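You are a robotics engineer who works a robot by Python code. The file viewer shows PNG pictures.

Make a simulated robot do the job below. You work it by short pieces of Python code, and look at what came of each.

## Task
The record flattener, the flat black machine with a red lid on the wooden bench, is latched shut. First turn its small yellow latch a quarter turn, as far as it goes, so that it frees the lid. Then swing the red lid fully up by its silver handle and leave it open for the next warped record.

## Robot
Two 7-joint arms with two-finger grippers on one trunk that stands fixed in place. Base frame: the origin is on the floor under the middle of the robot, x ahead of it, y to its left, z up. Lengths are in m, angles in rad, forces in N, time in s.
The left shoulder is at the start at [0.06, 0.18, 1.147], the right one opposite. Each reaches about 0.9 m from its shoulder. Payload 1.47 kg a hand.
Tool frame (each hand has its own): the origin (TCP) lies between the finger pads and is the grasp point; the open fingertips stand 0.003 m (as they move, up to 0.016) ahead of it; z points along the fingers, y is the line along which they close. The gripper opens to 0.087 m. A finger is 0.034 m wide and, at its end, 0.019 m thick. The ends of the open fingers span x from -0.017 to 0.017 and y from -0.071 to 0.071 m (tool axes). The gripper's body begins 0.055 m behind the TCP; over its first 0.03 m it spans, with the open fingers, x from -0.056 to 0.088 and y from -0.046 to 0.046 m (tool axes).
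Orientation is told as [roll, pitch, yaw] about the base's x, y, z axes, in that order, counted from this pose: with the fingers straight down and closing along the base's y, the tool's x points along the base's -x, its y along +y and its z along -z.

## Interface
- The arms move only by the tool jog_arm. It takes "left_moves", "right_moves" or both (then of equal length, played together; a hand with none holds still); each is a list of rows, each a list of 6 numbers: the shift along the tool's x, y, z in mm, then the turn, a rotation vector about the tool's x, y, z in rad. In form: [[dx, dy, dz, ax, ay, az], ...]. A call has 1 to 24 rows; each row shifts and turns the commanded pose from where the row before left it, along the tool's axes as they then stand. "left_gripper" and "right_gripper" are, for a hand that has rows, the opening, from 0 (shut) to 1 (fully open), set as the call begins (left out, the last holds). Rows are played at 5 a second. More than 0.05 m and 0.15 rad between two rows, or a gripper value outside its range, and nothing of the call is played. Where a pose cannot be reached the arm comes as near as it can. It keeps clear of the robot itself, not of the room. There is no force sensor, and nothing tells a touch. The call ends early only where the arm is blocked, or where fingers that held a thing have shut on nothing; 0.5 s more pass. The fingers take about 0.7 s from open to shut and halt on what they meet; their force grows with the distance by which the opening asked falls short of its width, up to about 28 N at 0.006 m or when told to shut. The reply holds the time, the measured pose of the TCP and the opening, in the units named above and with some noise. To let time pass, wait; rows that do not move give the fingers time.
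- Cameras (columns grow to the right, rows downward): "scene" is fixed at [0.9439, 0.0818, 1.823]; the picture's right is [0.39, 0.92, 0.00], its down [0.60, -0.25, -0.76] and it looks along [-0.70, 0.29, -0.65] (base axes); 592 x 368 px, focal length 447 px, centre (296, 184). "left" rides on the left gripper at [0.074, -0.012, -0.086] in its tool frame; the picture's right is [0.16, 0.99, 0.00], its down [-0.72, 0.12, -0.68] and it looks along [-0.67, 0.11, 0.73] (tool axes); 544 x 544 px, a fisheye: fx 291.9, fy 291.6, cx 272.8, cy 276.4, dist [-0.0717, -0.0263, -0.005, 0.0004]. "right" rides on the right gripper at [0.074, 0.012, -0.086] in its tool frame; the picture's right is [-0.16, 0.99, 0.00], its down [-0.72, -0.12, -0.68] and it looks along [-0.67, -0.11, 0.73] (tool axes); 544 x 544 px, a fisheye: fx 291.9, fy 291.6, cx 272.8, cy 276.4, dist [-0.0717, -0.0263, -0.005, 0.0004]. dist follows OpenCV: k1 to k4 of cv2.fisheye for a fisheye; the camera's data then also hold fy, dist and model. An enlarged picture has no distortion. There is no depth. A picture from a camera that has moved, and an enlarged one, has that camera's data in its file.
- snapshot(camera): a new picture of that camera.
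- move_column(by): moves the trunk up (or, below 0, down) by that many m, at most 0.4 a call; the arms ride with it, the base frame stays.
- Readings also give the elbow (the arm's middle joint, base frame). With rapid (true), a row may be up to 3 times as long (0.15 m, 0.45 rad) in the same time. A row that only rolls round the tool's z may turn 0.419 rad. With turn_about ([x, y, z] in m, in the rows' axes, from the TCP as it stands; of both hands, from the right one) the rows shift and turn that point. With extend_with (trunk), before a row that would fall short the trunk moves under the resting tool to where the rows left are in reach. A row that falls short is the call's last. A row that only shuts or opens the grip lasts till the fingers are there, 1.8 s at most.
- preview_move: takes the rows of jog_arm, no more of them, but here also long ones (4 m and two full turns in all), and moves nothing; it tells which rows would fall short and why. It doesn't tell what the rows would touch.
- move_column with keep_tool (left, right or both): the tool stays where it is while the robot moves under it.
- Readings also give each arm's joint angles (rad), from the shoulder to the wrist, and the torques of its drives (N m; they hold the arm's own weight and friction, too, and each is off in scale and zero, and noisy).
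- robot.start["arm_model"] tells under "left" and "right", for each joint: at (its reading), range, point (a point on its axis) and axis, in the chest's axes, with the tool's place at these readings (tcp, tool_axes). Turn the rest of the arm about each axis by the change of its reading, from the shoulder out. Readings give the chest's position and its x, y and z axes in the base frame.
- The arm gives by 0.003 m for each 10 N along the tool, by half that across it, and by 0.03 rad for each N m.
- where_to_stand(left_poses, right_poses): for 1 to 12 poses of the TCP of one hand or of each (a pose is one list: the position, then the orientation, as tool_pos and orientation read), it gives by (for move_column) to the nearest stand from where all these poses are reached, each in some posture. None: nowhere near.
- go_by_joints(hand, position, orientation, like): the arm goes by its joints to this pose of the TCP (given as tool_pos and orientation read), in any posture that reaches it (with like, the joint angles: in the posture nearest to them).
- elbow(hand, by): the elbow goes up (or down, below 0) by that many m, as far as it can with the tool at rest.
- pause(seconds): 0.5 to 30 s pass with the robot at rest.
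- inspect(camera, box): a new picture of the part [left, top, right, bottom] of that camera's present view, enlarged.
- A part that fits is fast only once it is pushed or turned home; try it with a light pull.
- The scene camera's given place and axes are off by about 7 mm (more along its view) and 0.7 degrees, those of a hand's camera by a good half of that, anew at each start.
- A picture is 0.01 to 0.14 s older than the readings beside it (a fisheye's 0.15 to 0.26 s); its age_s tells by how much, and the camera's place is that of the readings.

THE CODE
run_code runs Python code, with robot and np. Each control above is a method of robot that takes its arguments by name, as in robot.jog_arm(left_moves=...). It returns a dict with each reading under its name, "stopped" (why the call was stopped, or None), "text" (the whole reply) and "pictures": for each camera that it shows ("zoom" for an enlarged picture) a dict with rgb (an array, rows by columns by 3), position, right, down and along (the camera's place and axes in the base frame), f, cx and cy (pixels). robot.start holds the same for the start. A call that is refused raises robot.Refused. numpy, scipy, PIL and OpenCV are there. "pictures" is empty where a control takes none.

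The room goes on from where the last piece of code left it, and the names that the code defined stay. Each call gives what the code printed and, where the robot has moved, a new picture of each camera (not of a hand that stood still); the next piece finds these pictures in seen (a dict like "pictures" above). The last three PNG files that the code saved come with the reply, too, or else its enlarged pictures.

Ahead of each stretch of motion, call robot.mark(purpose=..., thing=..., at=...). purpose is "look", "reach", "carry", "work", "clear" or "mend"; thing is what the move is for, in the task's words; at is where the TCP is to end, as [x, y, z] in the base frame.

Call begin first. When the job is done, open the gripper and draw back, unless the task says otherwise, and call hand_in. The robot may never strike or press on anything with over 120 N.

Request:
begin()

```text
The code runs in /workdir/runs/start0.
time_s: 0.0
left_tool_pos: [0.2696, 0.4108, 1.396]
left_orientation: [-0.001, 0.0, 0.001]
left_width: 0.0869
left_joint angles: [0.489, -0.349, 0.106, 1.606, -0.291, 1.74, -0.457]
left_joint torques: [-1.0, -5.74, 3.56, -10.56, 0.0, 0.01, 0.08]
left_elbow: [-0.0177, 0.2593, 1.4955]
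right_tool_pos: [0.3942, 0.005, 1.4192]
right_orientation: [-0.001, 0.0, -0.001]
right_width: 0.087
right_joint angles: [-1.175, 0.3, -0.532, 1.319, -0.129, 1.773, 0.634]
right_joint torques: [-3.61, -8.09, 0.43, -9.16, 0.06, 0.05, 0.0]
right_elbow: [0.1328, -0.1819, 1.5052]
trunk travel left (down, up): [-0.147, 0.083]
chest position: [0.0305, -0.0004, 1.1474]
chest axes: [[1.0, 0.0, 0.0], [0.0, 1.0, 0.0], [0.0, 0.0, 1.0]]
at 0 s; pictures: scene, right, left
```

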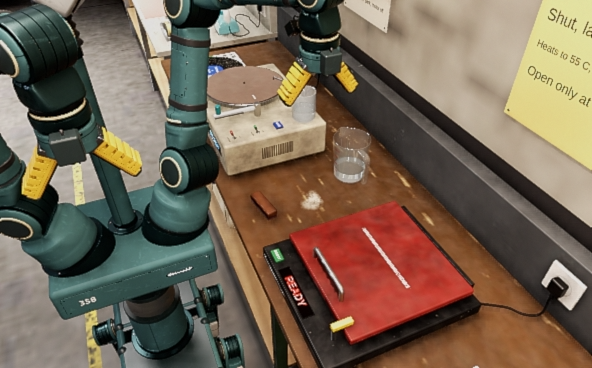

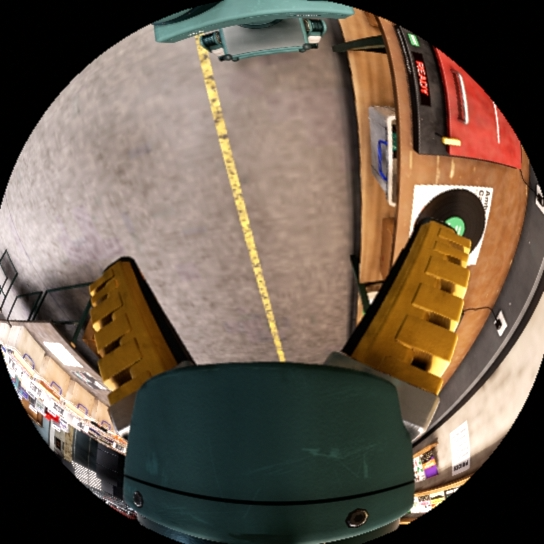

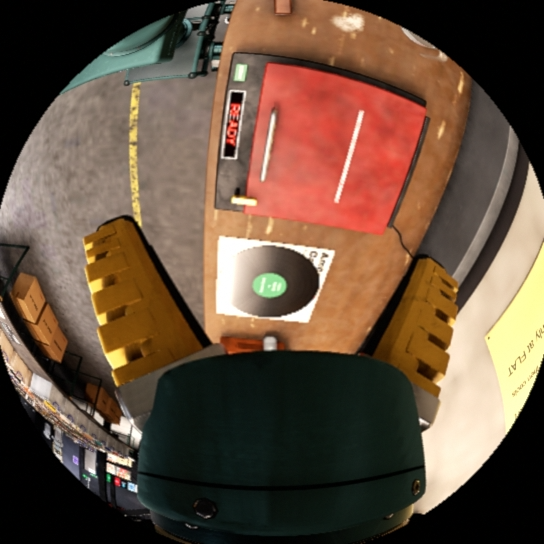

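```python
import numpy as np, cv2
from PIL import Image
print(robot.start.keys())
print(robot.start['text'])
print(robot.start['arm_model'])
for k,p in robot.start['pictures'].items():
    print(k,{a:b for a,b in p.items() if a!='rgb'})
r=robot.inspect(camera='scene',box=[250,190,490,368])
print(r['text'])
z1=r['pictures']['zoom']
print({a:b for a,b in z1.items() if a!='rgb'}, z1['rgb'].shape)
r=robot.inspect(camera='scene',box=[470,0,592,180])
r=robot.inspect(camera='left',box=[200,40,440,250])
z2=r['pictures']['zoom']
print({a:b for a,b in z2.items() if a!='rgb'}, z2['rgb'].shape)
```

```text
dict_keys(['stopped', 'text', 'time_s', 'left_tool_pos', 'left_orientation', 'left_width', 'left_joint angles', 'left_joint torques', 'left_elbow', 'right_tool_pos', 'right_orientation', 'right_width', 'right_joint angles', 'right_joint torques', 'right_elbow', 'trunk travel left (down, up)', 'chest position', 'chest axes', 'pictures', 'arm_model'])
time_s: 0.0
left_tool_pos: [0.2696, 0.4108, 1.396]
left_orientation: [-0.001, 0.0, 0.001]
left_width: 0.0869
left_joint angles: [0.489, -0.349, 0.106, 1.606, -0.291, 1.74, -0.457]
left_joint torques: [-1.0, -5.74, 3.56, -10.56, 0.0, 0.01, 0.08]
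left_elbow: [-0.0177, 0.2593, 1.4955]
right_tool_pos: [0.3942, 0.005, 1.4192]
right_orientation: [-0.001, 0.0, -0.001]
right_width: 0.087
right_joint angles: [-1.175, 0.3, -0.532, 1.319, -0.129, 1.773, 0.634]
right_joint torques: [-3.61, -8.09, 0.43, -9.16, 0.06, 0.05, 0.0]
right_elbow: [0.1328, -0.1819, 1.5052]
trunk travel left (down, up): [-0.147, 0.083]
chest position: [0.0305, -0.0004, 1.1474]
chest axes: [[1.0, 0.0, 0.0], [0.0, 1.0, 0.0], [0.0, 0.0, 1.0]]
{'left': {'at': [0.48852, -0.34924, 0.10577, 1.60658, -0.2913, 1.73922, -0.45675], 'range': [[-2.25147, 2.25147], [-1.46608, 2.05949], [-2.56563, 2.56563], [0.03491, 2.56563], [-2.86234, 2.86234], [-2.00713, 2.00713], [-3.00197, 3.00197]], 'point': [[0.03, 0.1229, -0.1556], [0.03, 0.1797, 0.0], [-0.003, 0.1984, 0.1024], [-0.0472, 0.2586, 0.3489], [0.0378, 0.3124, 0.4023], [0.24, 0.4117, 0.4406], [0.24, 0.4117, 0.3706]], 'axis': [[0.0, 0.3429, 0.9394], [-0.4694, 0.8295, -0.3028], [0.3022, -0.1713, -0.9378], [-0.3792, 0.8809, -0.2831], [-0.8849, -0.4347, -0.1675], [-0.441, 0.8975, 0.0001], [0.0001, 0.0, 1.0]], 'slides': [False, False, False, False, False, False, False], 'tcp': [0.24, 0.4117, 0.2482], 'tool_axes': [[-1.0, 0.0, 0.0001], [0.0, 1.0, 0.0], [-0.0001, 0.0, -1.0]]}, 'right': {'at': [-1.17513, 0.29985, -0.5318, 1.31982, -0.13003, 1.77325, 0.6339], 'range': [[-2.25147, 2.25147], [-1.46608, 2.05949], [-2.56563, 2.56563], [0.03491, 2.56563], [-2.86234, 2.86234], [-2.00713, 2.00713], [-3.00197, 3.00197]], 'point': [[0.03, -0.1229, -0.1556], [0.03, -0.1797, 0.0], [0.0424, -0.1875, 0.1082], [0.1009, -0.1826, 0.359], [0.1826, -0.1285, 0.4171], [0.3628, 0.0041, 0.4633], [0.3629, 0.0041, 0.3933]], 'axis': [[0.0, 0.3429, -0.9394], [-0.9228, 0.362, 0.1322], [0.1139, -0.0715, 0.9909], [-0.6087, 0.7833, 0.1265], [0.7889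, 0.5804, 0.2019], [-0.5925, 0.8055, -0.0005], [0.0009, 0.0001, -1.0]], 'slides': [False, False, False, False, False, False, False], 'tcp': [0.363, 0.0041, 0.2709], 'tool_axes': [[-1.0, -0.0004, -0.0009], [-0.0004, 1.0, 0.0001], [0.0009, 0.0001, -1.0]]}}
scene {'position': array([0.9439, 0.0818, 1.823 ]), 'right': array([0.3861, 0.9225, 0.    ]), 'down': array([ 0.6012, -0.2516, -0.7585]), 'along': array([-0.6997,  0.2928, -0.6517]), 'f': 447.3, 'cx': 296.0, 'cy': 184.0, 'age_s': 0.05}
right {'position': array([0.3191, 0.0153, 1.5051]), 'right': array([0.1574, 0.9875, 0.0016]), 'down': array([ 0.724 , -0.1165,  0.6799]), 'along': array([ 0.6716, -0.1059, -0.7333]), 'f': 291.9, 'cx': 272.8, 'cy': 276.4, 'fy': 291.6, 'dist': array([-0.0717, -0.0263, -0.005 ,  0.0004]), 'model': 'fisheye', 'age_s': 0.173}
left {'position': array([0.1946, 0.4006, 1.4823]), 'right': array([-0.1576,  0.9875, -0.    ]), 'down': array([0.7243, 0.1156, 0.6797]), 'along': array([ 0.6712,  0.1072, -0.7335]), 'f': 291.9, 'cx': 272.8, 'cy': 276.4, 'fy': 291.6, 'dist': array([-0.0717, -0.0263, -0.005 ,  0.0004]), 'model': 'fisheye', 'age_s': 0.232}
2.07 times; it has an f, cx and cy of its own
{'position': array([0.9439, 0.0818, 1.823 ]), 'right': array([0.3861, 0.9225, 0.    ]), 'down': array([ 0.6012, -0.2516, -0.7585]), 'along': array([-0.6997,  0.2928, -0.6517]), 'f': 924.8, 'cx': 143.0, 'cy': -12.4, 'age_s': 0.05} (368, 592, 3)
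{'position': array([0.1946, 0.4006, 1.4823]), 'right': array([-0.1576,  0.9875, -0.    ]), 'down': array([0.7243, 0.1156, 0.6797]), 'along': array([ 0.6712,  0.1072, -0.7335]), 'f': 214.6, 'cx': 83.6, 'cy': 460.0, 'age_s': 0.232} (544, 544, 3)
at 0 s; pictures: 002_zoom.png, 003_zoom.png, 004_zoom.png
```

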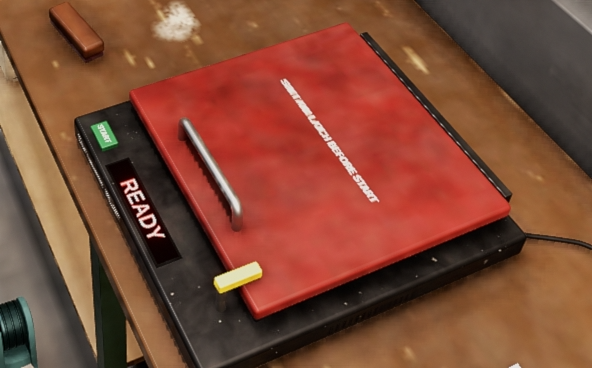

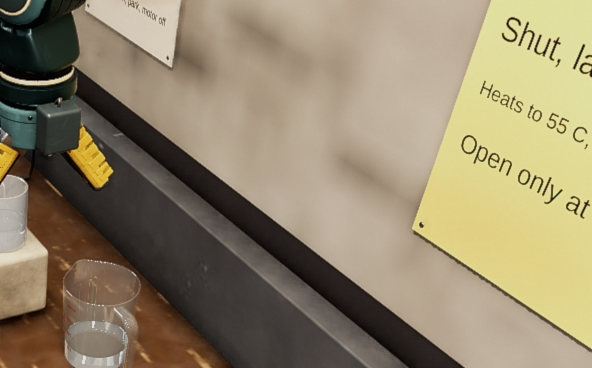

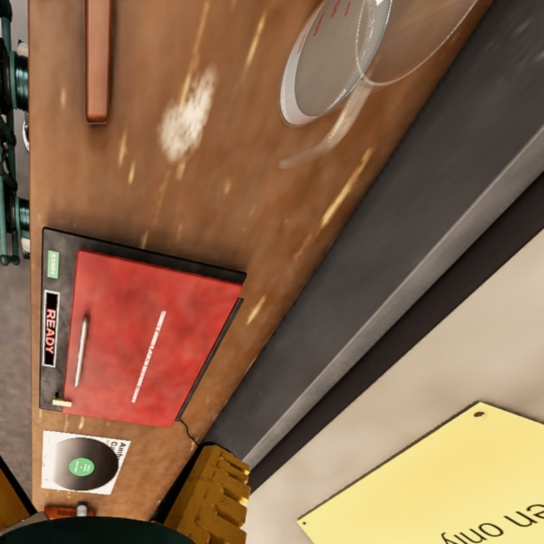

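```python
def info(z): return {a:b for a,b in z.items() if a!='rgb'}
Z={}
def zoom(cam,box,name=None):
    r=robot.inspect(camera=cam,box=box); z=r['pictures']['zoom']
    print(name,r['text'],info(z))
    if name: Z[name]=z
    return z
zoom('scene',[305,295,385,350],'s_latch')
zoom('left',[215,175,275,230],'l_latch')
zoom('left',[470,290,544,440],'l_sign')
```

```text
s_latch 6.69 times; it has an f, cx and cy of its own {'position': array([0.9439, 0.0818, 1.823 ]), 'right': array([0.3861, 0.9225, 0.    ]), 'down': array([ 0.6012, -0.2516, -0.7585]), 'along': array([-0.6997,  0.2928, -0.6517]), 'f': 2992.9, 'cx': -31.9, 'cy': -742.7, 'age_s': 0.05}
l_latch 6.95 times; it has an f, cx and cy of its own {'position': array([0.1946, 0.4006, 1.4823]), 'right': array([-0.1576,  0.9875, -0.    ]), 'down': array([0.7243, 0.1156, 0.6797]), 'along': array([ 0.6712,  0.1072, -0.7335]), 'f': 2029.4, 'cx': 479.2, 'cy': 813.3, 'age_s': 0.232}
l_sign 0.89 times; it has an f, cx and cy of its own {'position': array([0.1946, 0.4006, 1.4823]), 'right': array([-0.1576,  0.9875, -0.    ]), 'down': array([0.7243, 0.1156, 0.6797]), 'along': array([ 0.6712,  0.1072, -0.7335]), 'f': 260.8, 'cx': -15.5, 'cy': -15.5, 'age_s': 0.232}
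at 0 s; pictures: 005_zoom.png, 006_zoom.png, 007_zoom.png
```

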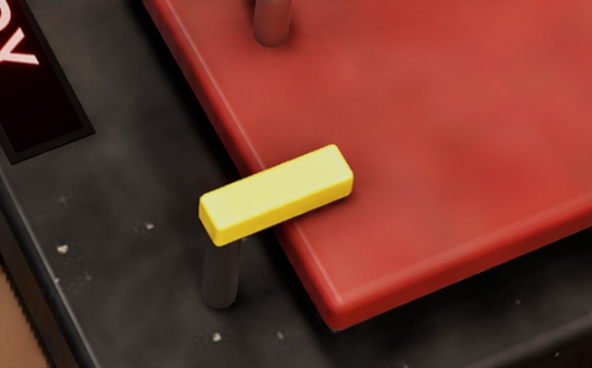

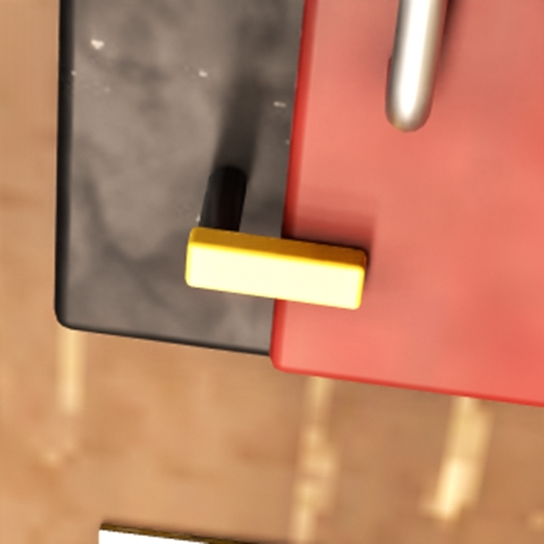

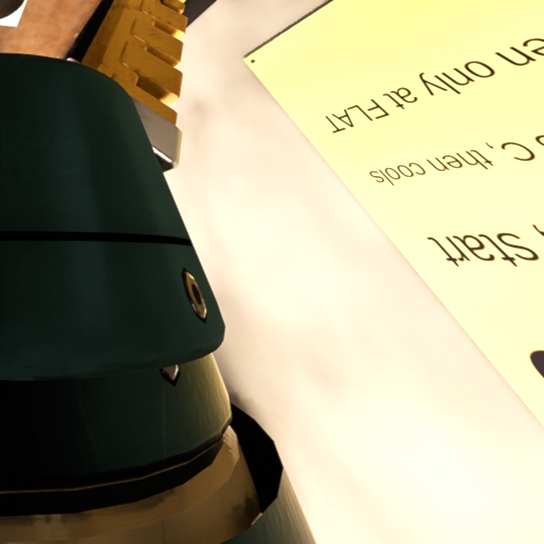

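```python
zoom('scene',[280,220,380,320],'s_handle')
zoom('left',[235,90,315,195],'l_handle')
zoom('right',[415,40,525,175],'r_all')
```

```text
s_handle 3.68 times; it has an f, cx and cy of its own {'position': array([0.9439, 0.0818, 1.823 ]), 'right': array([0.3861, 0.9225, 0.    ]), 'down': array([ 0.6012, -0.2516, -0.7585]), 'along': array([-0.6997,  0.2928, -0.6517]), 'f': 1646.1, 'cx': 170.9, 'cy': -132.5, 'age_s': 0.05}
l_handle 3.70 times; it has an f, cx and cy of its own {'position': array([0.1946, 0.4006, 1.4823]), 'right': array([-0.1576,  0.9875, -0.    ]), 'down': array([0.7243, 0.1156, 0.6797]), 'along': array([ 0.6712,  0.1072, -0.7335]), 'f': 1078.8, 'cx': 261.7, 'cy': 854.8, 'age_s': 0.232}
r_all 1.08 times; it has an f, cx and cy of its own {'position': array([0.3191, 0.0153, 1.5051]), 'right': array([0.1574, 0.9875, 0.0016]), 'down': array([ 0.724 , -0.1165,  0.6799]), 'along': array([ 0.6716, -0.1059, -0.7333]), 'f': 314.2, 'cx': -130.0, 'cy': 673.7, 'age_s': 0.173}
at 0 s; pictures: 008_zoom.png, 009_zoom.png, 010_zoom.png
```

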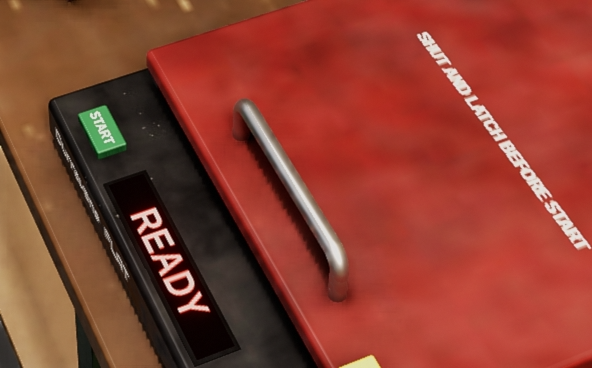

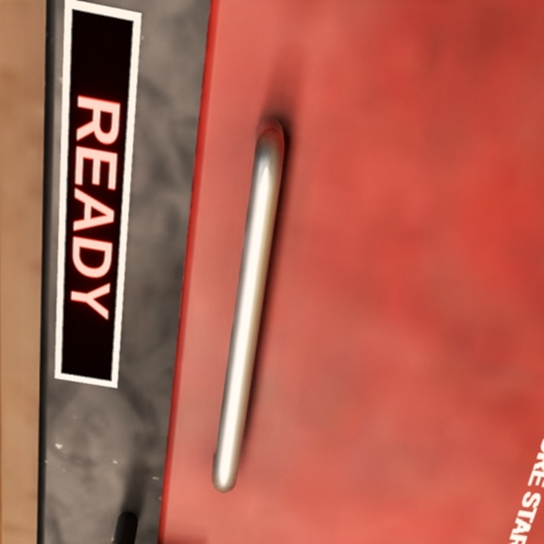

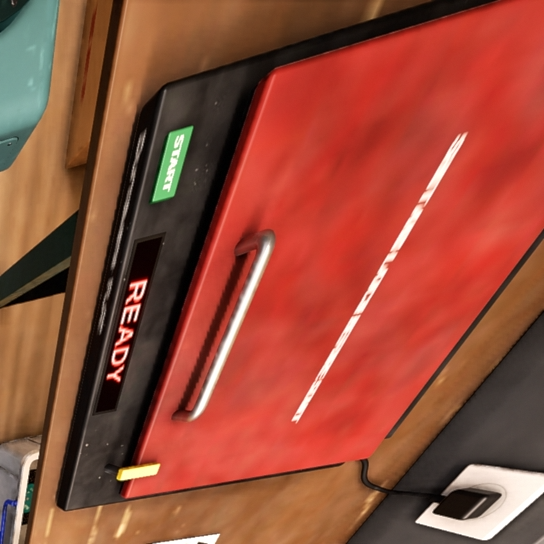

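```python
zoom('scene',[380,190,500,320],'s_hinge')
zoom('left',[370,170,430,245],'l_hinge')
zoom('right',[430,120,475,165],'r_latch')
```

```text
s_hinge 2.83 times; it has an f, cx and cy of its own {'position': array([0.9439, 0.0818, 1.823 ]), 'right': array([0.3861, 0.9225, 0.    ]), 'down': array([ 0.6012, -0.2516, -0.7585]), 'along': array([-0.6997,  0.2928, -0.6517]), 'f': 1266.2, 'cx': -111.6, 'cy': -17.0, 'age_s': 0.05}
l_hinge 5.52 times; it has an f, cx and cy of its own {'position': array([0.1946, 0.4006, 1.4823]), 'right': array([-0.1576,  0.9875, -0.    ]), 'down': array([0.7243, 0.1156, 0.6797]), 'along': array([ 0.6712,  0.1072, -0.7335]), 'f': 1612.6, 'cx': -547.5, 'cy': 726.5, 'age_s': 0.232}
r_latch 3.92 times; it has an f, cx and cy of its own {'position': array([0.3191, 0.0153, 1.5051]), 'right': array([0.1574, 0.9875, 0.0016]), 'down': array([ 0.724 , -0.1165,  0.6799]), 'along': array([ 0.6716, -0.1059, -0.7333]), 'f': 1145.4, 'cx': -768.4, 'cy': 1052.2, 'age_s': 0.173}
at 0 s; pictures: 011_zoom.png, 012_zoom.png, 013_zoom.png
```

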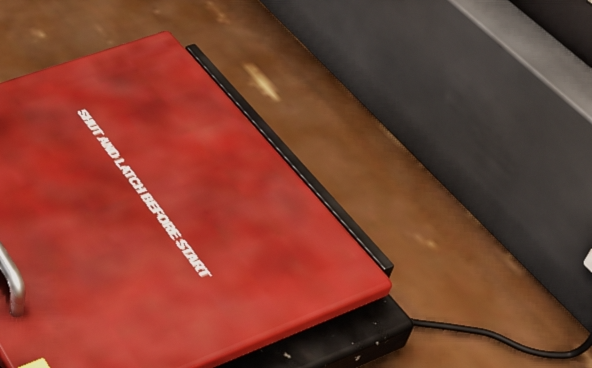

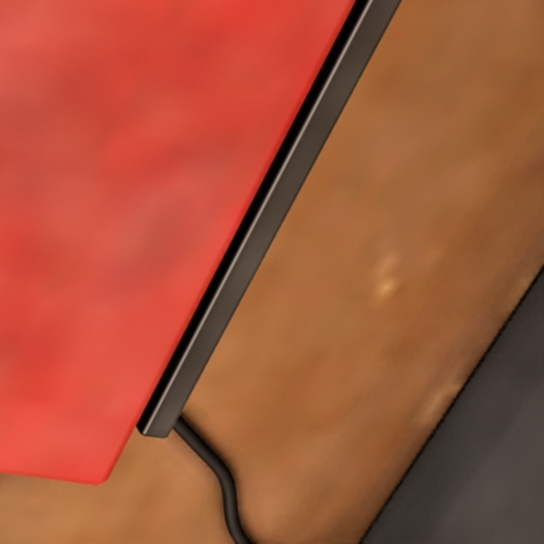

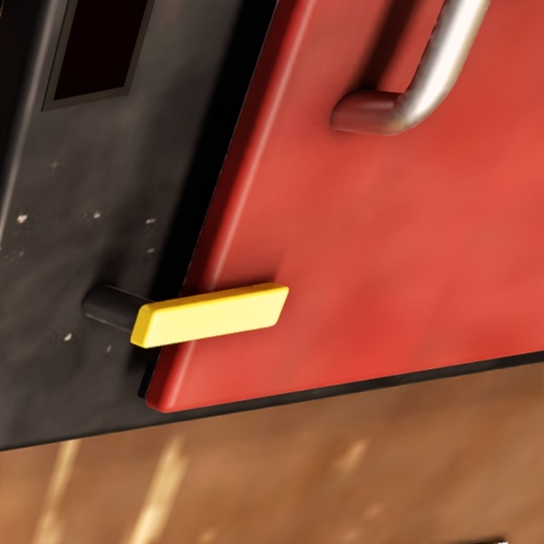

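```python
Z['s_all']=z1; Z['l_all']=z2
def ray(z,u,v):
    if z.get('model')=='fisheye':
        K=np.array([[z['f'],0,z['cx']],[0,z['fy'],z['cy']],[0,0,1]])
        x,y=cv2.fisheye.undistortPoints(np.array([[[u,v]]],float),K,np.array(z['dist']))[0,0]
    else:
        x=(u-z['cx'])/z['f'];y=(v-z['cy'])/z['f']
    d=z['right']*x+z['down']*y+z['along']
    return np.array(z['position']),d/np.linalg.norm(d)
def tri(obs):
    A=np.zeros((3,3));b=np.zeros(3);rs=[]
    for n,u,v in obs:
        o,d=ray(Z[n],u,v);M=np.eye(3)-np.outer(d,d);A+=M;b+=M@o;rs.append((o,M))
    p=np.linalg.solve(A,b)
    return p,[round(float(np.linalg.norm(M@(p-o)))*1000,1) for o,M in rs]
def onz(n,u,v,h):
    o,d=ray(Z[n],u,v);return o+d*(h-o[2])/d[2]
OBS={
'A':[('s_latch',62,249),('l_latch',97,44),('r_latch',22,218)],
'B':[('s_latch',150,227),('l_latch',203,74),('r_latch',97,215)],
'C':[('s_latch',217,337),('r_latch',67,338)],
'D':[('l_latch',279,104),('r_latch',151,221)],
'L--':[('s_latch',200,197),('l_latch',187,245),('r_latch',153,309)],
'L-+':[('s_latch',334,144),('l_latch',364,266),('r_latch',289,286)],
'L++':[('s_latch',353,175),('l_latch',360,309),('r_latch',275,324)],
'L+-':[('s_latch',219,231),('l_latch',185,285),('r_latch',142,348)],
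'postfoot':[('s_latch',219,295),('l_latch',228,184),('r_latch',101,303)],
'lidF+':[('s_latch',335,305),('l_latch',277,367),('r_latch',162,411)],
'lidF-':[('s_handle',151,53),('l_all',79,251),('r_all',272,69)],
'lidB+':[('s_hinge',391,281),('l_hinge',104,483),('r_all',371,458)],
'lidB-':[('s_hinge',168,31),('l_all',243,285)],
'hfoot+':[('s_latch',272,32),('r_latch',348,112),('l_latch',407,75)],
'hfoot-':[('s_handle',242,131),('r_all',243,248),('l_handle',273,128)],
'start':[('s_handle',102,129),('l_all',53,264),('r_all',174,164)],
'txt-':[('s_handle',423,34),('l_all',163,311),('r_all',463,134)],
'txt+':[('s_handle',585,248),('l_all',134,402),('r_all',295,422)],
'baseF-':[('s_handle',52,100),('l_all',44,228),('r_all',164,86)],
'baseF+':[('l_latch',60,325),('r_all',65,510)],
}
np.set_printoptions(precision=4,suppress=True)
for k,o in OBS.items(): print(k,*tri(o))
```

```text
A [0.4437 0.3301 0.9054] [6.5, 1.3, 7.1]
B [0.4476 0.361  0.9058] [6.4, 1.5, 7.2]
C [0.4939 0.3643 0.9061] [6.4, 6.4]
D [0.4479 0.3833 0.919 ] [1.7, 1.7]
L-- [0.4731 0.3636 0.9594] [5.5, 1.3, 6.3]
L-+ [0.4724 0.4132 0.9598] [5.8, 1.8, 6.7]
L++ [0.4855 0.4134 0.9602] [5.8, 1.5, 6.6]
L+- [0.4864 0.364  0.9592] [5.6, 1.8, 6.5]
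postfoot [0.4803 0.3712 0.908 ] [6.9, 2.5, 8.1]
lidF+ [0.5174 0.3913 0.9448] [5.5, 1.6, 6.2]
lidF- [0.1808 0.3892 0.9448] [5.9, 2.2, 6.1]
lidB+ [0.5142 0.7151 0.953 ] [5.5, 5.1, 8.8]
lidB- [0.1792 0.7119 0.9438] [0.7, 0.7]
hfoot+ [0.4197 0.4178 0.9498] [5.6, 6.3, 1.2]
hfoot- [0.2778 0.418  0.9511] [6.5, 6.2, 2.3]
start [0.2086 0.3416 0.9143] [7.9, 0.8, 7.3]
txt- [0.2434 0.5753 0.9524] [6.6, 2.2, 7.9]
txt+ [0.4508 0.5799 0.9514] [6.0, 2.2, 6.8]
baseF- [0.1612 0.32   0.9033] [7.2, 1.8, 6.1]
baseF+ [0.5303 0.3223 0.9162] [1.4, 1.4]
at 0 s; pictures: none, as the robot has not moved
```

```python
from scipy.optimize import least_squares
from scipy.spatial.transform import Rotation as Rot
def Rtool(o):
    return Rot.from_euler('xyz',o).as_matrix()@np.diag([-1.,1,-1])
def camid(n): return {'s':0,'l':1,'r':2}[n[0]]
def cam_corr(n,cp):
    z=Z[n];c=cp[camid(n)]
    R=np.stack([z['right'],z['down'],z['along']],1)
    return np.array(z['position'])+R@c[:3], R@Rot.from_rotvec(c[3:]).as_matrix()
def proj(n,p,cp):
    z=Z[n];o,R=cam_corr(n,cp);q=R.T@(np.array(p)-o)
    if z.get('model')=='fisheye':
        r=np.hypot(q[0],q[1]);th=np.arctan2(r,q[2]);k=z['dist']
        td=th*(1+k[0]*th**2+k[1]*th**4+k[2]*th**6+k[3]*th**8)
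        return np.array([z['cx']+z['f']*td*q[0]/r,z['cy']+z['fy']*td*q[1]/r])
    return np.array([z['cx']+z['f']*q[0]/q[2],z['cy']+z['f']*q[1]/q[2]])
def rayc(n,u,v,cp):
    z=Z[n];o0,d=ray(z,u,v);R0=np.stack([z['right'],z['down'],z['along']],1)
    o,R=cam_corr(n,cp);d=R@np.linalg.solve(R0,d);return o,d/np.linalg.norm(d)
SIG=np.array([[.005,.005,.009,.008,.008,.008],[.003,.003,.004,.005,.005,.005],[.003,.003,.004,.005,.005,.005]])
def BA(OBS,extra=None,w={}):
    names=list(OBS);P0=np.array([tri(OBS[k])[0] for k in names])
    def res(x):
        cp=x[:18].reshape(3,6);P=x[18:].reshape(-1,3);r=list((cp/SIG).ravel())
        for k,p in zip(names,P):
            for n,u,v in OBS[k]:
                o,d=rayc(n,u,v,cp);e=(p-o);L=np.linalg.norm(e)
                r+=list((e-d*(e@d))/np.hypot(L*0.0007,w.get(k,0.0004)))
        if extra: r+=extra(dict(zip(names,P)))
        return np.array(r)
    s=least_squares(res,np.r_[np.zeros(18),P0.ravel()],loss='soft_l1',x_scale=0.003)
    return s.x[:18].reshape(3,6),dict(zip(names,s.x[18:].reshape(-1,3))),s
def extra(P):
    return [(P['txt-'][2]-P['txt+'][2])/.0007,(P['lidF+'][2]-P['lidF-'][2])/.0015,(P['lidB+'][2]-P['lidF+'][2])/.0015,(P['lidB-'][2]-P['lidF-'][2])/.0015,(P['A'][2]-P['B'][2])/.0003,(P['C'][2]-P['B'][2])/.0003,(P['D'][2]-P['B'][2])/.0003]
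W={k:.0015 for k in OBS if k[:3] in('lid','hfo','bas','pos')}
cp,P,s=BA(OBS,extra,W)
print(cp,s.cost)
for k in P:
    print(k,P[k],[np.round(proj(n,P[k],cp)-[u,v],1) for n,u,v in OBS[k]])
```

```text
[[ 0.0004  0.0004  0.0035  0.0015  0.0036  0.0041]
 [ 0.      0.0004 -0.0024  0.0016  0.002   0.0007]
 [-0.0001 -0.0001  0.002  -0.0017 -0.0094 -0.0093]] 19.803795061937155
A [0.4434 0.3293 0.9001] [array([ 0.9, -0.7]), array([-0.2,  0.3]), array([-0.3, -0.2])]
B [0.4473 0.3603 0.9002] [array([ 0.1, -1. ]), array([0. , 0.2]), array([-0.3,  0.2])]
C [0.4933 0.3629 0.9002] [array([-0.1,  0.4]), array([ 0. , -0.2])]
D [0.4529 0.3834 0.9002] [array([0.8, 0.4]), array([-0.7, -0.3])]
L-- [0.4732 0.363  0.9542] [array([-1.7,  0.6]), array([ 0.4, -1.8]), array([0.4, 1.9])]
L-+ [0.4726 0.4131 0.9538] [array([-0.4, -0.1]), array([0.4, 0.1]), array([-0.2,  0.1])]
L++ [0.4858 0.4134 0.9543] [array([0.5, 0.2]), array([-0.4, -0.6]), array([0.3, 0.2])]
L+- [0.4865 0.3633 0.9541] [array([-1.4,  0.1]), array([0.9, 0.5]), array([-0.1, -0.1])]
postfoot [0.4803 0.3706 0.9021] [array([ 1.4, -2. ]), array([0.9, 3.1]), array([-3.1, -1.2])]
lidF+ [0.5176 0.3907 0.9397] [array([0.3, 0.6]), array([-1.9,  0.5]), array([ 2. , -1.1])]
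lidF- [0.1792 0.3898 0.939 ] [array([-1.2, -0.2]), array([-0.5, -0.9]), array([2.5, 3.4])]
lidB+ [0.5156 0.7205 0.941 ] [array([0.1, 1.3]), array([3.4, 0.3]), array([-1.5, -0.3])]
lidB- [0.1765 0.7182 0.939 ] [array([-0.5,  0.3]), array([0.2, 0.1])]
hfoot+ [0.4196 0.418  0.9432] [array([-1.3,  1. ]), array([1.5, 1. ]), array([ 0.3, -1.7])]
hfoot- [0.2759 0.4192 0.9427] [array([0.6, 0.7]), array([ 1.8, -4.5]), array([-0.9,  3.1])]
start [0.2063 0.342  0.9066] [array([ 1.3, -0.8]), array([0. , 0.3]), array([-0.3, -0.6])]
txt- [0.2415 0.5785 0.9421] [array([-3.2, -0.8]), array([ 0.3, -0. ]), array([-2.8,  3.8])]
txt+ [0.4512 0.5826 0.9421] [array([1.9, 0.8]), array([-0.3, -0. ]), array([ 0.9, -0.9])]
baseF- [0.1584 0.3201 0.8954] [array([0.7, 1.2]), array([-0.5, -0.6]), array([ 1. , -0.6])]
baseF+ [0.5366 0.3205 0.8997] [array([ 0. , -0.8]), array([0. , 0.1])]
at 0 s; pictures: none, as the robot has not moved
```

```python
def onpl(n,u,v,ax,h,cp_=None):
    o,d=rayc(n,u,v,cp if cp_ is None else cp_);return o+d*(h-o[ax])/d[ax]
def tric(obs):
    A=np.zeros((3,3));b=np.zeros(3);rs=[]
    for n,u,v in obs:
        o,d=rayc(n,u,v,cp);M=np.eye(3)-np.outer(d,d);A+=M;b+=M@o;rs.append((o,M))
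    p=np.linalg.solve(A,b)
    return p,[round(float(np.linalg.norm(M@(p-o)))*1000,1) for o,M in rs]
print('bar',[onpl(n,u,v,1,0.4185) for n,u,v in [('s_handle',270,146),('s_handle',320,227),('r_all',248,296),('r_all',212,381),('r_latch',457,22)]])
print('bar y',[onpl(n,u,v,2,0.974) for n,u,v in [('l_handle',247,220),('l_handle',274,220),('l_handle',218,440),('l_handle',242,440)]])
print('hingeblock + end top',tric([('s_hinge',388,270),('l_hinge',144,435)]),tric([('s_hinge',394,267),('l_hinge',168,437),('r_all',391,438)]))
print('lid lower corner F+',onpl('s_latch',335,331,0,0.519),onpl('s_latch',590,229,0,0.519),onpl('s_latch',590,200,0,0.518))
print('lid lower corner B+',onpl('s_hinge',389,294,0,0.518))
print('base B+',onpl('s_hinge',412,321,2,0.900),onpl('s_hinge',406,343,0,0.537))
Z['s0']=robot.start['pictures']['scene'];Z['l0']=robot.start['pictures']['left'];Z['r0']=robot.start['pictures']['right']
zoom('scene',[470,0,592,180],'s_sign')
print('sign pin',tric([('s_sign',422,225),('l_all',480,414)]))
zoom('scene',[440,270,510,330],'s_hinge2')
zoom('scene',[380,190,430,230],'s_hinge3')
zoom('left',[400,85,445,135],'l_hinge2')
```

```text
bar [array([0.318 , 0.4185, 0.9743]), array([0.3904, 0.4185, 0.9759]), array([0.3168, 0.4185, 0.9781]), array([0.3841, 0.4185, 0.9782]), array([0.3934, 0.4185, 0.9758])]
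bar y [array([0.3036, 0.4129, 0.974 ]), array([0.3018, 0.4241, 0.974 ]), array([0.3969, 0.4131, 0.974 ]), array([0.3951, 0.4244, 0.974 ])]
hingeblock + end top (array([0.4989, 0.7335, 0.9292]), [1.2, 1.2]) (array([0.4975, 0.7423, 0.9295]), [0.8, 0.5, 1.2])
lid lower corner F+ [0.519  0.3911 0.9263] [0.519  0.4874 0.9248] [0.518  0.4853 0.942 ]
lid lower corner B+ [0.518  0.7204 0.9277]
base B+ [0.5346 0.7399 0.9   ] [0.537  0.7415 0.8699]
s_sign 2.04 times; it has an f, cx and cy of its own {'position': array([0.9439, 0.0818, 1.823 ]), 'right': array([0.3861, 0.9225, 0.    ]), 'down': array([ 0.6012, -0.2516, -0.7585]), 'along': array([-0.6997,  0.2928, -0.6517]), 'f': 914.5, 'cx': -13.2, 'cy': 376.2, 'age_s': 0.05}
sign pin (array([0.2571, 0.9519, 1.2319]), [0.8, 0.8])
s_hinge2 6.13 times; it has an f, cx and cy of its own {'position': array([0.9439, 0.0818, 1.823 ]), 'right': array([0.3861, 0.9225, 0.    ]), 'down': array([ 0.6012, -0.2516, -0.7585]), 'along': array([-0.6997,  0.2928, -0.6517]), 'f': 2743.5, 'cx': -801.9, 'cy': -527.5, 'age_s': 0.05}
s_hinge3 9.20 times; it has an f, cx and cy of its own {'position': array([0.9439, 0.0818, 1.823 ]), 'right': array([0.3861, 0.9225, 0.    ]), 'down': array([ 0.6012, -0.2516, -0.7585]), 'along': array([-0.6997,  0.2928, -0.6517]), 'f': 4115.2, 'cx': -706.8, 'cy': -55.2, 'age_s': 0.05}
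l_hinge2 3.72 times; it has an f, cx and cy of its own {'position': array([0.1946, 0.4006, 1.4823]), 'right': array([-0.1576,  0.9875, -0.    ]), 'down': array([0.7243, 0.1156, 0.6797]), 'along': array([ 0.6712,  0.1072, -0.7335]), 'f': 1085.3, 'cx': -557.3, 'cy': 1194.3, 'age_s': 0.232}
at 0 s; pictures: 015_zoom.png, 016_zoom.png, 017_zoom.png
```

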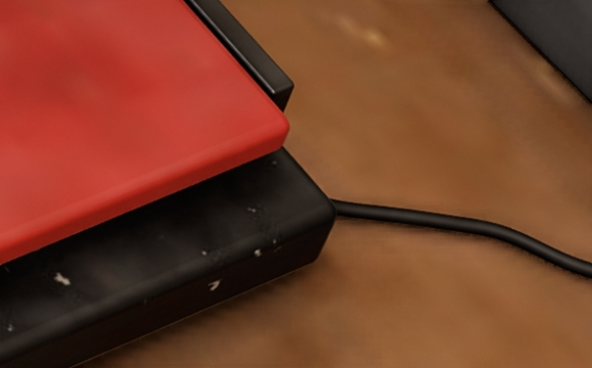

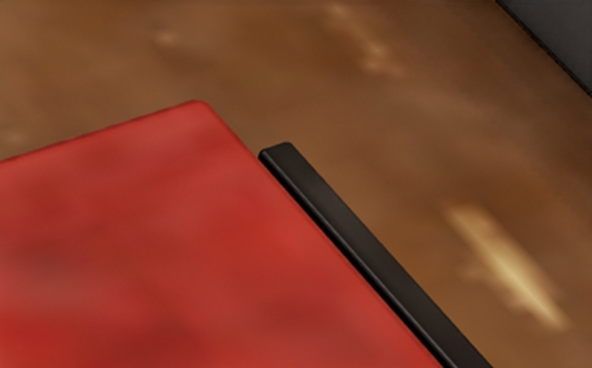

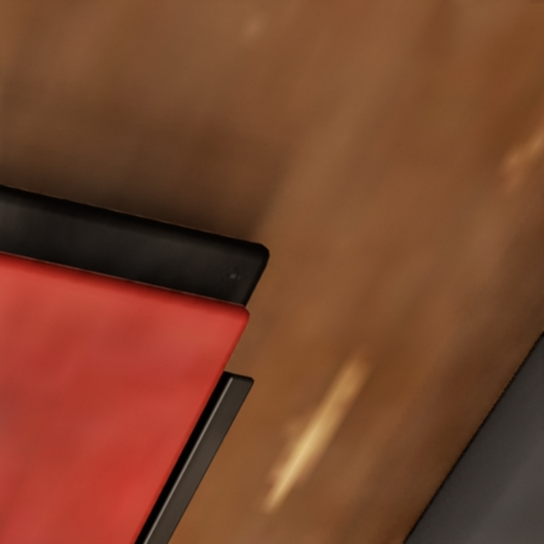

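```python
AM=robot.start['arm_model']['left']
q_at=np.array(AM['at']);PT=np.array(AM['point']);AX=np.array(AM['axis']);AX/=np.linalg.norm(AX,axis=1)[:,None]
RNG=np.array(AM['range']);TCP0=np.array(AM['tcp']);TA=np.array(AM['tool_axes']).T
CH0=np.array([0.03,0,1.147])
def rv(a,t):
    K=np.array([[0,-a[2],a[1]],[a[2],0,-a[0]],[-a[1],a[0],0]]);return np.eye(3)+np.sin(t)*K+(1-np.cos(t))*K@K
def fk(q,dz=0,full=False):
    R=np.eye(3);t=CH0+[0,0,dz];pts=[];axs=[]
    for i in range(7):
        pts.append(R@PT[i]+t);axs.append(R@AX[i])
        Ri=rv(AX[i],q[i]-q_at[i]);t=t+R@(PT[i]-Ri@PT[i]);R=R@Ri
    if full: return R@TCP0+t,R@TA,np.array(pts),np.array(axs)
    return R@TCP0+t,R@TA
def jac(q,dz=0):
    p,R,pts,axs=fk(q,dz,True)
    return np.vstack([np.cross(axs,p-pts).T,axs.T]),p,R
def ik(p,R,q0,dz=0,it=80):
    q=np.array(q0,float)
    for _ in range(it):
        J,pp,RR=jac(q,dz);e=np.r_[p-pp,0.3*Rot.from_matrix(R@RR.T).as_rotvec()];J[3:]*=0.3
        if np.linalg.norm(e)<1e-4: break
        dq=J.T@np.linalg.solve(J@J.T+1e-4*np.eye(6),e)
        dq*=min(1,0.3/np.abs(dq).max());q=np.clip(q+dq,RNG[:,0]+.03,RNG[:,1]-.03)
    return q,np.linalg.norm(e)
ex,ey,ez=np.eye(3)
R0=np.diag([-1.,1,-1])
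d=[]
for q4 in np.linspace(.035,2.565,60):
    q=q_at.copy();q[3]=q4;_,_,pts,_=fk(q,0,True);d.append((q4,np.linalg.norm(pts[5]-pts[1])))
d=np.array(d);print(d[d[:,1].argmax()],d[-1])
HY,HZ=0.724,0.930
BAR=np.array([0.0,0.4185,0.976])
def hpose(th,phi,beta,xg,flip=0,adv=0.):
    H=np.array([xg,HY,HZ]);Rl=rv(ex,-th)
    R=Rl@rv(ex,phi)@rv(ey,-beta)@rv(ez,np.pi*flip)@R0
    return H+Rl@(np.array([xg,BAR[1],BAR[2]])-H)+adv*R[:,2],R
D=np.radians
for dz in (0,0.083):
  for xg in (0.305,0.348):
    print('dz',dz,'xg',xg)
    for phi in (0,20,30,45,60,75,90):
        row=[]
        for beta in (0,15,30,45,60):
            S=CH0+[0.03,0.1797,dz];m=None
            for th in range(0,125):
                p,R=hpose(D(th),D(phi),D(beta),xg);w=p-0.1924*R[:,2]
                if th==0: d0=np.linalg.norm(w-S)
                if np.linalg.norm(w-S)>0.70: break
            row.append('%3d(%.2f)'%(th-1,d0))
        print(phi,row)
zoom('scene',[265,20,375,115],'s_hand')
zoom('scene',[5,90,155,210],'s_handr')
```

```text
[0.2065 0.7041] [2.565  0.2723]
dz 0 xg 0.305
0 [' 65(0.34)', ' 69(0.31)', ' 75(0.28)', ' 82(0.26)', ' 90(0.26)']
20 [' 68(0.30)', ' 72(0.26)', ' 76(0.24)', ' 83(0.23)', ' 90(0.23)']
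30 [' 70(0.28)', ' 74(0.24)', ' 78(0.22)', ' 84(0.21)', ' 91(0.22)']
45 [' 74(0.27)', ' 77(0.23)', ' 81(0.20)', ' 86(0.19)', ' 93(0.21)']
60 [' 79(0.27)', ' 82(0.22)', ' 85(0.20)', ' 90(0.19)', ' 95(0.21)']
75 [' 84(0.28)', ' 87(0.24)', ' 90(0.21)', ' 94(0.20)', ' 98(0.22)']
90 [' 90(0.30)', ' 92(0.26)', ' 95(0.24)', ' 98(0.23)', '102(0.24)']
dz 0 xg 0.348
0 [' 62(0.37)', ' 67(0.34)', ' 73(0.31)', ' 80(0.29)', ' 89(0.28)']
20 [' 66(0.34)', ' 69(0.30)', ' 75(0.26)', ' 81(0.25)', ' 89(0.25)']
30 [' 68(0.32)', ' 72(0.28)', ' 76(0.25)', ' 82(0.23)', ' 90(0.24)']
45 [' 72(0.31)', ' 75(0.26)', ' 80(0.23)', ' 85(0.22)', ' 92(0.23)']
60 [' 76(0.31)', ' 80(0.26)', ' 84(0.23)', ' 88(0.22)', ' 94(0.23)']
75 [' 82(0.32)', ' 85(0.27)', ' 88(0.24)', ' 93(0.23)', ' 97(0.24)']
90 [' 87(0.34)', ' 90(0.30)', ' 94(0.27)', ' 97(0.25)', '101(0.25)']
dz 0.083 xg 0.305
0 [' 68(0.35)', ' 71(0.32)', ' 76(0.29)', ' 83(0.29)', ' 91(0.30)']
20 [' 71(0.31)', ' 75(0.27)', ' 79(0.25)', ' 85(0.25)', ' 92(0.27)']
30 [' 74(0.30)', ' 77(0.26)', ' 81(0.24)', ' 86(0.24)', ' 93(0.27)']
45 [' 78(0.29)', ' 81(0.25)', ' 84(0.24)', ' 89(0.24)', ' 95(0.26)']
60 [' 83(0.30)', ' 85(0.26)', ' 89(0.25)', ' 93(0.25)', ' 98(0.27)']
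75 [' 88(0.32)', ' 90(0.29)', ' 93(0.27)', ' 97(0.27)', '101(0.28)']
90 [' 94(0.36)', ' 96(0.32)', ' 99(0.30)', '101(0.29)', '104(0.30)']
dz 0.083 xg 0.348
0 [' 65(0.38)', ' 69(0.34)', ' 75(0.32)', ' 82(0.31)', ' 90(0.31)']
20 [' 69(0.34)', ' 73(0.31)', ' 77(0.28)', ' 83(0.28)', ' 91(0.29)']
30 [' 71(0.33)', ' 75(0.29)', ' 79(0.27)', ' 85(0.27)', ' 92(0.28)']
45 [' 76(0.33)', ' 79(0.29)', ' 83(0.26)', ' 88(0.26)', ' 94(0.28)']
60 [' 80(0.34)', ' 83(0.30)', ' 87(0.27)', ' 91(0.27)', ' 97(0.29)']
75 [' 86(0.36)', ' 89(0.32)', ' 92(0.30)', ' 96(0.29)', '100(0.30)']
90 [' 91(0.39)', ' 94(0.35)', ' 97(0.33)', '100(0.31)', '103(0.32)']
s_hand 3.87 times; it has an f, cx and cy of its own {'position': array([0.9439, 0.0818, 1.823 ]), 'right': array([0.3861, 0.9225, 0.    ]), 'down': array([ 0.6012, -0.2516, -0.7585]), 'along': array([-0.6997,  0.2928, -0.6517]), 'f': 1732.7, 'cx': 203.0, 'cy': 635.3, 'age_s': 0.05}
s_handr 3.07 times; it has an f, cx and cy of its own {'position': array([0.9439, 0.0818, 1.823 ]), 'right': array([0.3861, 0.9225, 0.    ]), 'down': array([ 0.6012, -0.2516, -0.7585]), 'along': array([-0.6997,  0.2928, -0.6517]), 'f': 1371.7, 'cx': 907.7, 'cy': 288.3, 'age_s': 0.05}
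at 0 s; pictures: 018_zoom.png, 019_zoom.png
```

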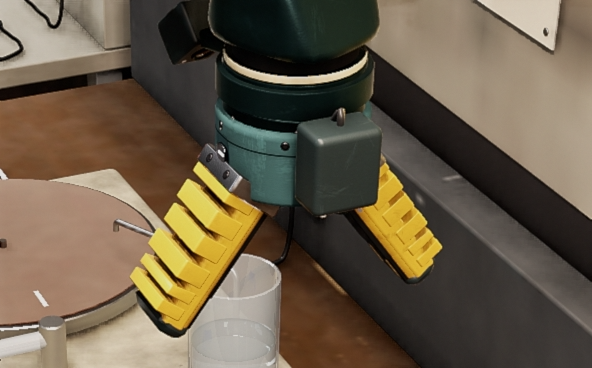

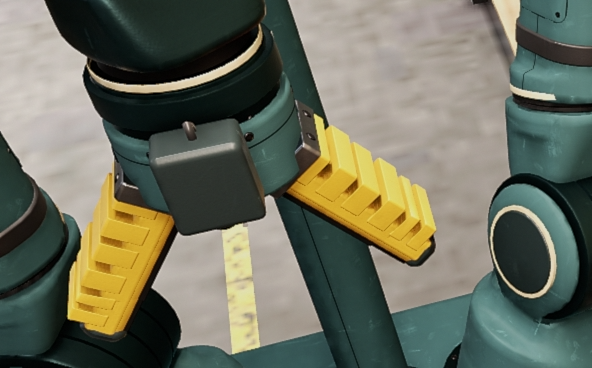

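```python
def ori(R): return Rot.from_matrix(R@R0).as_euler('xyz')
def pose6(p,R): return [float(v) for v in np.r_[p,ori(R)]]
def rows_between(p0,Ra,poses):
    rows=[]
    for p,R in poses:
        rows.append([float(v) for v in np.r_[1000*Ra.T@(np.array(p)-p0),Rot.from_matrix(Ra.T@R).as_rotvec()]]);p0,Ra=np.array(p),R
    return rows
POST=np.array([0.4797,0.371,0.961])
Ry=lambda y: rv(ez,y)@R0
for dz in (0,0.08):
  q=q_at.copy()
  for t in np.linspace(0,1,10):
    q,e=ik((1-t)*np.array([.27,.411,1.396+dz])+t*POST,Ry(t*np.pi/2),q,dz)
  print('dz',dz,'latch',q,e); ql=q
  for flip in (0,1):
    q=ql
    for t in np.linspace(0,1,6): q,e=ik(POST,Ry(np.pi/2*(1+t*(2*flip-1))),q,dz)
    print(' flip',flip,q,e)
    for b in np.linspace(0,45,5): q,e=ik(*hpose(0,0,D(b),0.325,flip),q,dz)
    for th in range(0,91,10):
        q,e=ik(*hpose(D(th),0,D(45),0.325,flip),q,dz); print('   ',th,q,round(e,4),fk(q,dz,True)[2][3])
for flip in (0,1):
    L=[pose6(POST,Ry(np.pi/2))]+[pose6(*hpose(D(th),0,D(45),0.325,flip)) for th in (0,10,20,40,60,70,80)]
    print(robot.where_to_stand(left_poses=L)['text'])
```

```text
dz 0 latch [ 0.5152  0.5045  0.1438  1.9284 -0.6516  0.6804  1.684 ] 2.5389476169020867e-05
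 flip 0 [ 0.7704  0.5452  0.4683  1.9283 -0.8581  0.779   0.2699] 1.904833481709982e-06
    0 [ 1.9965  0.3641  1.014   2.5356 -0.7857 -0.3597 -0.4262] 0.0152 [0.0278 0.433  1.4091]
    10 [ 2.2215  1.5144  1.947   2.4652 -1.6034  1.0383  0.2661] 0.0077 [-0.1319  0.4824  1.073 ]
    20 [ 2.2122  1.4718  2.0742  2.3192 -1.298   1.0888  0.2118] 0.0 [-0.1293  0.488   1.092 ]
    30 [ 2.1672  1.4414  2.1566  2.137  -1.0644  1.1765  0.1757] 0.0 [-0.1154  0.4978  1.1028]
    40 [ 2.1065  1.4111  2.2028  1.9261 -0.887   1.2814  0.1608] 0.0 [-0.0956  0.509   1.1117]
    50 [ 2.0333  1.3759  2.2205  1.688  -0.7468  1.3953  0.1594] 0.0001 [-0.0707  0.5206  1.1213]
    60 [ 1.9436  1.335   2.2161  1.416  -0.6329  1.5216  0.1666] 0.0001 [-0.0391  0.5317  1.1324]
    70 [ 1.8253  1.285   2.1935  1.0865 -0.5423  1.6735  0.1773] 0.0 [0.0031 0.5412 1.1467]
    80 [ 1.6219  1.1987  2.147   0.5774 -0.4937  1.9096  0.1655] 0.0 [0.0745 0.5443 1.1751]
    90 [ 1.4239  1.1147  2.0597  0.0649 -0.3951  1.9771  0.192 ] 0.0493 [0.1394 0.532  1.2059]
 flip 1 [ 0.1552  0.5192 -0.3071  1.9283 -0.3056  0.5927  2.972 ] 9.056569181836064e-05
    0 [ 2.2147  0.6003  1.3141  2.5356 -0.0071 -0.2446  1.8501] 0.0154 [-0.0392  0.4617  1.3581]
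    10 [ 2.2215  0.5946  1.663   2.5116 -0.1205  0.1024  2.1446] 0.1496 [-0.0321  0.4553  1.3695]
    20 [ 2.2215  1.0333  1.8979  2.3444 -0.8992  0.6207  2.972 ] 0.1175 [-0.0974  0.4965  1.2408]
    30 [ 2.2215  1.1198  1.9814  2.1476 -0.7203  0.8653  2.972 ] 0.0771 [-0.1071  0.4983  1.214 ]
    40 [ 2.2215  1.1154  1.9925  1.9288 -0.5323  1.0398  2.972 ] 0.0382 [-0.1067  0.4981  1.2159]
    50 [ 2.2121  1.0738  1.9442  1.6878 -0.3477  1.2003  2.972 ] 0.0001 [-0.0996  0.4989  1.2281]
    60 [ 2.1054  1.0319  1.8501  1.4157 -0.1852  1.3757  2.972 ] 0.0001 [-0.0655  0.5123  1.2339]
    70 [1.952  0.9726 1.6547 1.0864 0.0169 1.5793 2.972 ] 0.0001 [-0.0166  0.5247  1.2421]
    80 [1.6363 0.9107 1.0833 0.577  0.4614 1.9046 2.972 ] 0.0015 [0.0735 0.5331 1.2408]
    90 [1.4027 1.0941 0.941  0.0649 0.5802 1.9771 2.972 ] 0.0759 [0.1457 0.5344 1.1745]
dz 0.08 latch [ 0.476   0.6741  0.0277  1.9065 -0.7201  0.5139  1.7407] 5.679491304861209e-05
 flip 0 [ 0.7422  0.7086  0.3698  1.9064 -1.0201  0.6565  0.3864] 3.938256829796839e-06
    0 [ 2.1091  0.9784  1.1465  2.4947 -2.8323  0.4148  1.2391] 0.0001 [-0.0699  0.512   1.3085]
    10 [ 2.1891  0.7605  1.2523  2.4446 -2.6363  0.083   1.3292] 0.0 [-0.0614  0.4853  1.3876]
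    20 [ 2.2215  0.5133  1.2384  2.3331 -2.4209 -0.3226  1.3587] 0.0023 [-0.0265  0.4481  1.4602]
    30 [ 2.2006  0.3774  1.1533  2.1739 -2.4415 -0.6813  1.5694] 0.0 [0.0004 0.4253 1.4916]
    40 [ 2.1351  0.3768  1.0697  1.9776 -2.5062 -0.9572  1.8009] 0.0 [0.0072 0.4296 1.489 ]
    50 [ 2.048   0.4563  1.0046  1.7486 -2.5647 -1.1874  2.0313] 0.0 [0.0061 0.4513 1.4663]
    60 [ 1.9423  0.5785  0.9504  1.483  -2.5985 -1.3998  2.257 ] 0.0 [0.0095 0.4807 1.4289]
    70 [ 1.8158  0.7324  0.9037  1.1618 -2.6044 -1.612   2.4896] 0.0 [0.0253 0.5114 1.3775]
    80 [ 1.6394  0.9404  0.8664  0.6968 -2.5828 -1.8612  2.7699] 0.0001 [0.0673 0.5374 1.304 ]
    90 [ 1.423   1.1893  0.8329  0.0968 -2.5179 -1.9771  2.972 ] 0.0528 [0.1385 0.5369 1.216 ]
 flip 1 [ 0.1957  0.7016 -0.3312  1.9064 -0.2575  0.422   2.933 ] 2.5468863490781236e-06
    0 [ 1.3568  0.5177  0.2625  2.4948 -0.8231 -0.6521  2.6877] 0.0 [0.1144 0.4743 1.4371]
    10 [ 2.0809  0.5998  1.0868  2.4447 -1.081  -0.1603  2.972 ] 0.0001 [-0.0184  0.4748  1.4287]
    20 [ 2.2215  1.0217  1.6004  2.3425 -1.016   0.4365  2.972 ] 0.0639 [-0.0979  0.4981  1.314 ]
    30 [ 2.2215  1.2247  1.798   2.1796 -0.8838  0.7876  2.972 ] 0.0518 [-0.1166  0.4994  1.2502]
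    40 [ 2.2215  1.2644  1.8747  1.9784 -0.7021  0.9942  2.972 ] 0.0173 [-0.1197  0.4983  1.239 ]
    50 [ 2.1765  1.253   1.8884  1.7487 -0.5317  1.1662  2.972 ] 0.0001 [-0.1055  0.5058  1.2409]
    60 [ 2.0805  1.2222  1.8519  1.4832 -0.3745  1.338   2.972 ] 0.0001 [-0.0738  0.5198  1.2456]
    70 [ 1.9508  1.1735  1.7447  1.162  -0.2021  1.5287  2.972 ] 0.0001 [-0.0293  0.5335  1.2541]
    80 [1.7261 1.1157 1.4679 0.696  0.0595 1.7991 2.972 ] 0.0001 [0.046  0.5438 1.2607]
    90 [1.4296 1.2016 1.2305 0.096  0.2602 1.9771 2.972 ] 0.0534 [0.1434 0.536  1.2244]
by: None
by: None
at 0 s; pictures: scene
```

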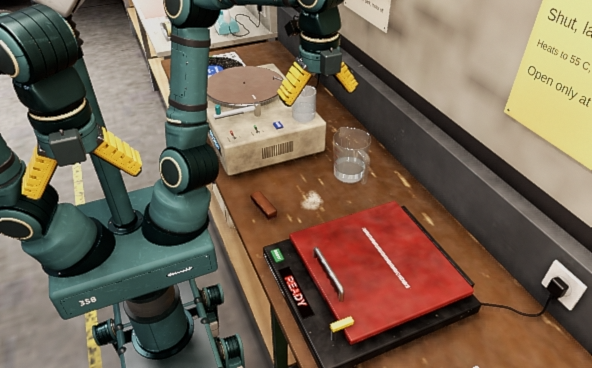

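```python
st=robot.start
pc=np.array(st['left_tool_pos']);Rc=Rtool(st['left_orientation'])
def prev(poses,dz=0):
    return robot.preview_move(left_moves=rows_between(pc,Rc,[(np.array(p)-[0,0,dz],R) for p,R in poses]))
import time
for dz in (0,0.08):
  for phi,beta in ((0,0),(30,0),(45,0),(30,20),(15,35)):
    poses=[(POST+[0,0,.1],Ry(0))]+[hpose(D(th),D(phi),D(beta),0.325,0) for th in (0,10,20,30,40,50,60,65,70,75,80,85)]
    t=time.time();r=prev(poses,dz);print(dz,phi,beta,round(time.time()-t,1),r['text'],'\n')
print(r.keys())
```

```text
0 0 0 1.2 left hand would fall short: row 8, 9, 10, 11, 12, 13 (row 8: joint 6 at its end (1 is at the shoulder); short by 0.042 m and 0.14 rad; no clear posture reaches the last pose from here; with extend_with the robot looks for a place from which the rows are in reach) 

0 30 0 1.1 left hand would fall short: row 9, 10, 11, 12, 13 (row 9: joint 6 at its end (1 is at the shoulder); short by 0.004 m and 0.017 rad; no clear posture reaches the last pose from here; with extend_with the robot looks for a place from which the rows are in reach) 

0 45 0 1.1 left hand would fall short: row 11, 12, 13 (row 11: joint 6 at its end (1 is at the shoulder); short by 0.022 m and 0.07 rad; no clear posture reaches the last pose from here; with extend_with the robot looks for a place from which the rows are in reach) 

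0 30 20 1.5 left hand would fall short: row 2, 3, 11, 12, 13 (row 2: joint 4 at its end (1 is at the shoulder); short by 0.022 m and 0.07 rad; no clear posture reaches the last pose from here; with extend_with the robot looks for a place from which the rows are in reach) 

0 15 35 1.4 left hand would fall short: row 2, 3, 12, 13 (row 2: joint 4 at its end (1 is at the shoulder); short by 0.025 m and 0.087 rad; no clear posture reaches the last pose from here; with extend_with the robot looks for a place from which the rows are in reach) 

0.08 0 0 1.1 left hand would fall short: row 8, 9, 10, 11, 12, 13 (row 8: joint 6 at its end (1 is at the shoulder); short by 0.018 m and 0.052 rad; no clear posture reaches the last pose from here; with extend_with the robot looks for a place from which the rows are in reach) 

0.08 30 0 1.1 left hand would fall short: row 10, 11, 12, 13 (row 10: joint 6 at its end (1 is at the shoulder); short by 0.004 m and 0.017 rad; no clear posture reaches the last pose from here; with extend_with the robot looks for a place from which the rows are in reach) 

0.08 45 0 1.0 left hand would fall short: row 12, 13 (row 12: joint 6 at its end (1 is at the shoulder); short by 0.024 m and 0.07 rad; no clear posture reaches the last pose from here; with extend_with the robot looks for a place from which the rows are in reach) 

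0.08 30 20 0.9 left hand would fall short: row 2, 3, 12, 13 (row 2: joint 4 at its end (1 is at the shoulder); short by 0.011 m and 0.035 rad; no clear posture reaches the last pose from here; with extend_with the robot looks for a place from which the rows are in reach) 

0.08 15 35 1.1 left hand would fall short: row 2, 12, 13 (row 2: joint 4 at its end (1 is at the shoulder); short by 0.008 m and 0.035 rad; no clear posture reaches the last pose from here; it does with the tool turned by [0.297, 0.07, 0.419] rad about the base axes; with extend_with the robot looks for a place from which the rows are in reach) 

dict_keys(['stopped', 'text', 'left hand would fall short', 'pictures'])
at 0 s; pictures: scene
```

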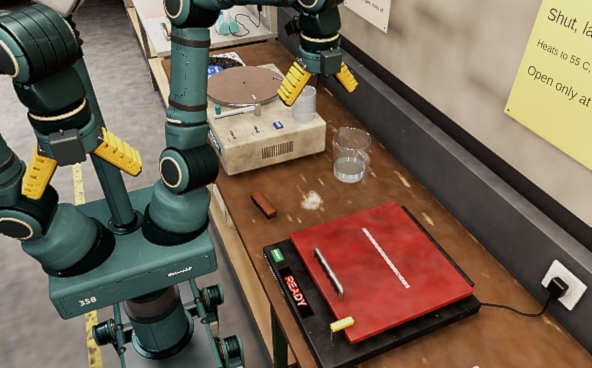

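```python
zoom('scene',[270,55,320,110],'s_f1')
zoom('scene',[85,120,150,180],'s_f2')
```

```text
s_f1 6.69 times; it has an f, cx and cy of its own {'position': array([0.9439, 0.0818, 1.823 ]), 'right': array([0.3861, 0.9225, 0.    ]), 'down': array([ 0.6012, -0.2516, -0.7585]), 'along': array([-0.6997,  0.2928, -0.6517]), 'f': 2992.9, 'cx': 302.7, 'cy': 863.1, 'age_s': 0.05}
s_f2 6.13 times; it has an f, cx and cy of its own {'position': array([0.9439, 0.0818, 1.823 ]), 'right': array([0.3861, 0.9225, 0.    ]), 'down': array([ 0.6012, -0.2516, -0.7585]), 'along': array([-0.6997,  0.2928, -0.6517]), 'f': 2743.5, 'cx': 1390.8, 'cy': 392.5, 'age_s': 0.05}
at 0 s; pictures: 034_zoom.png, 035_zoom.png
```

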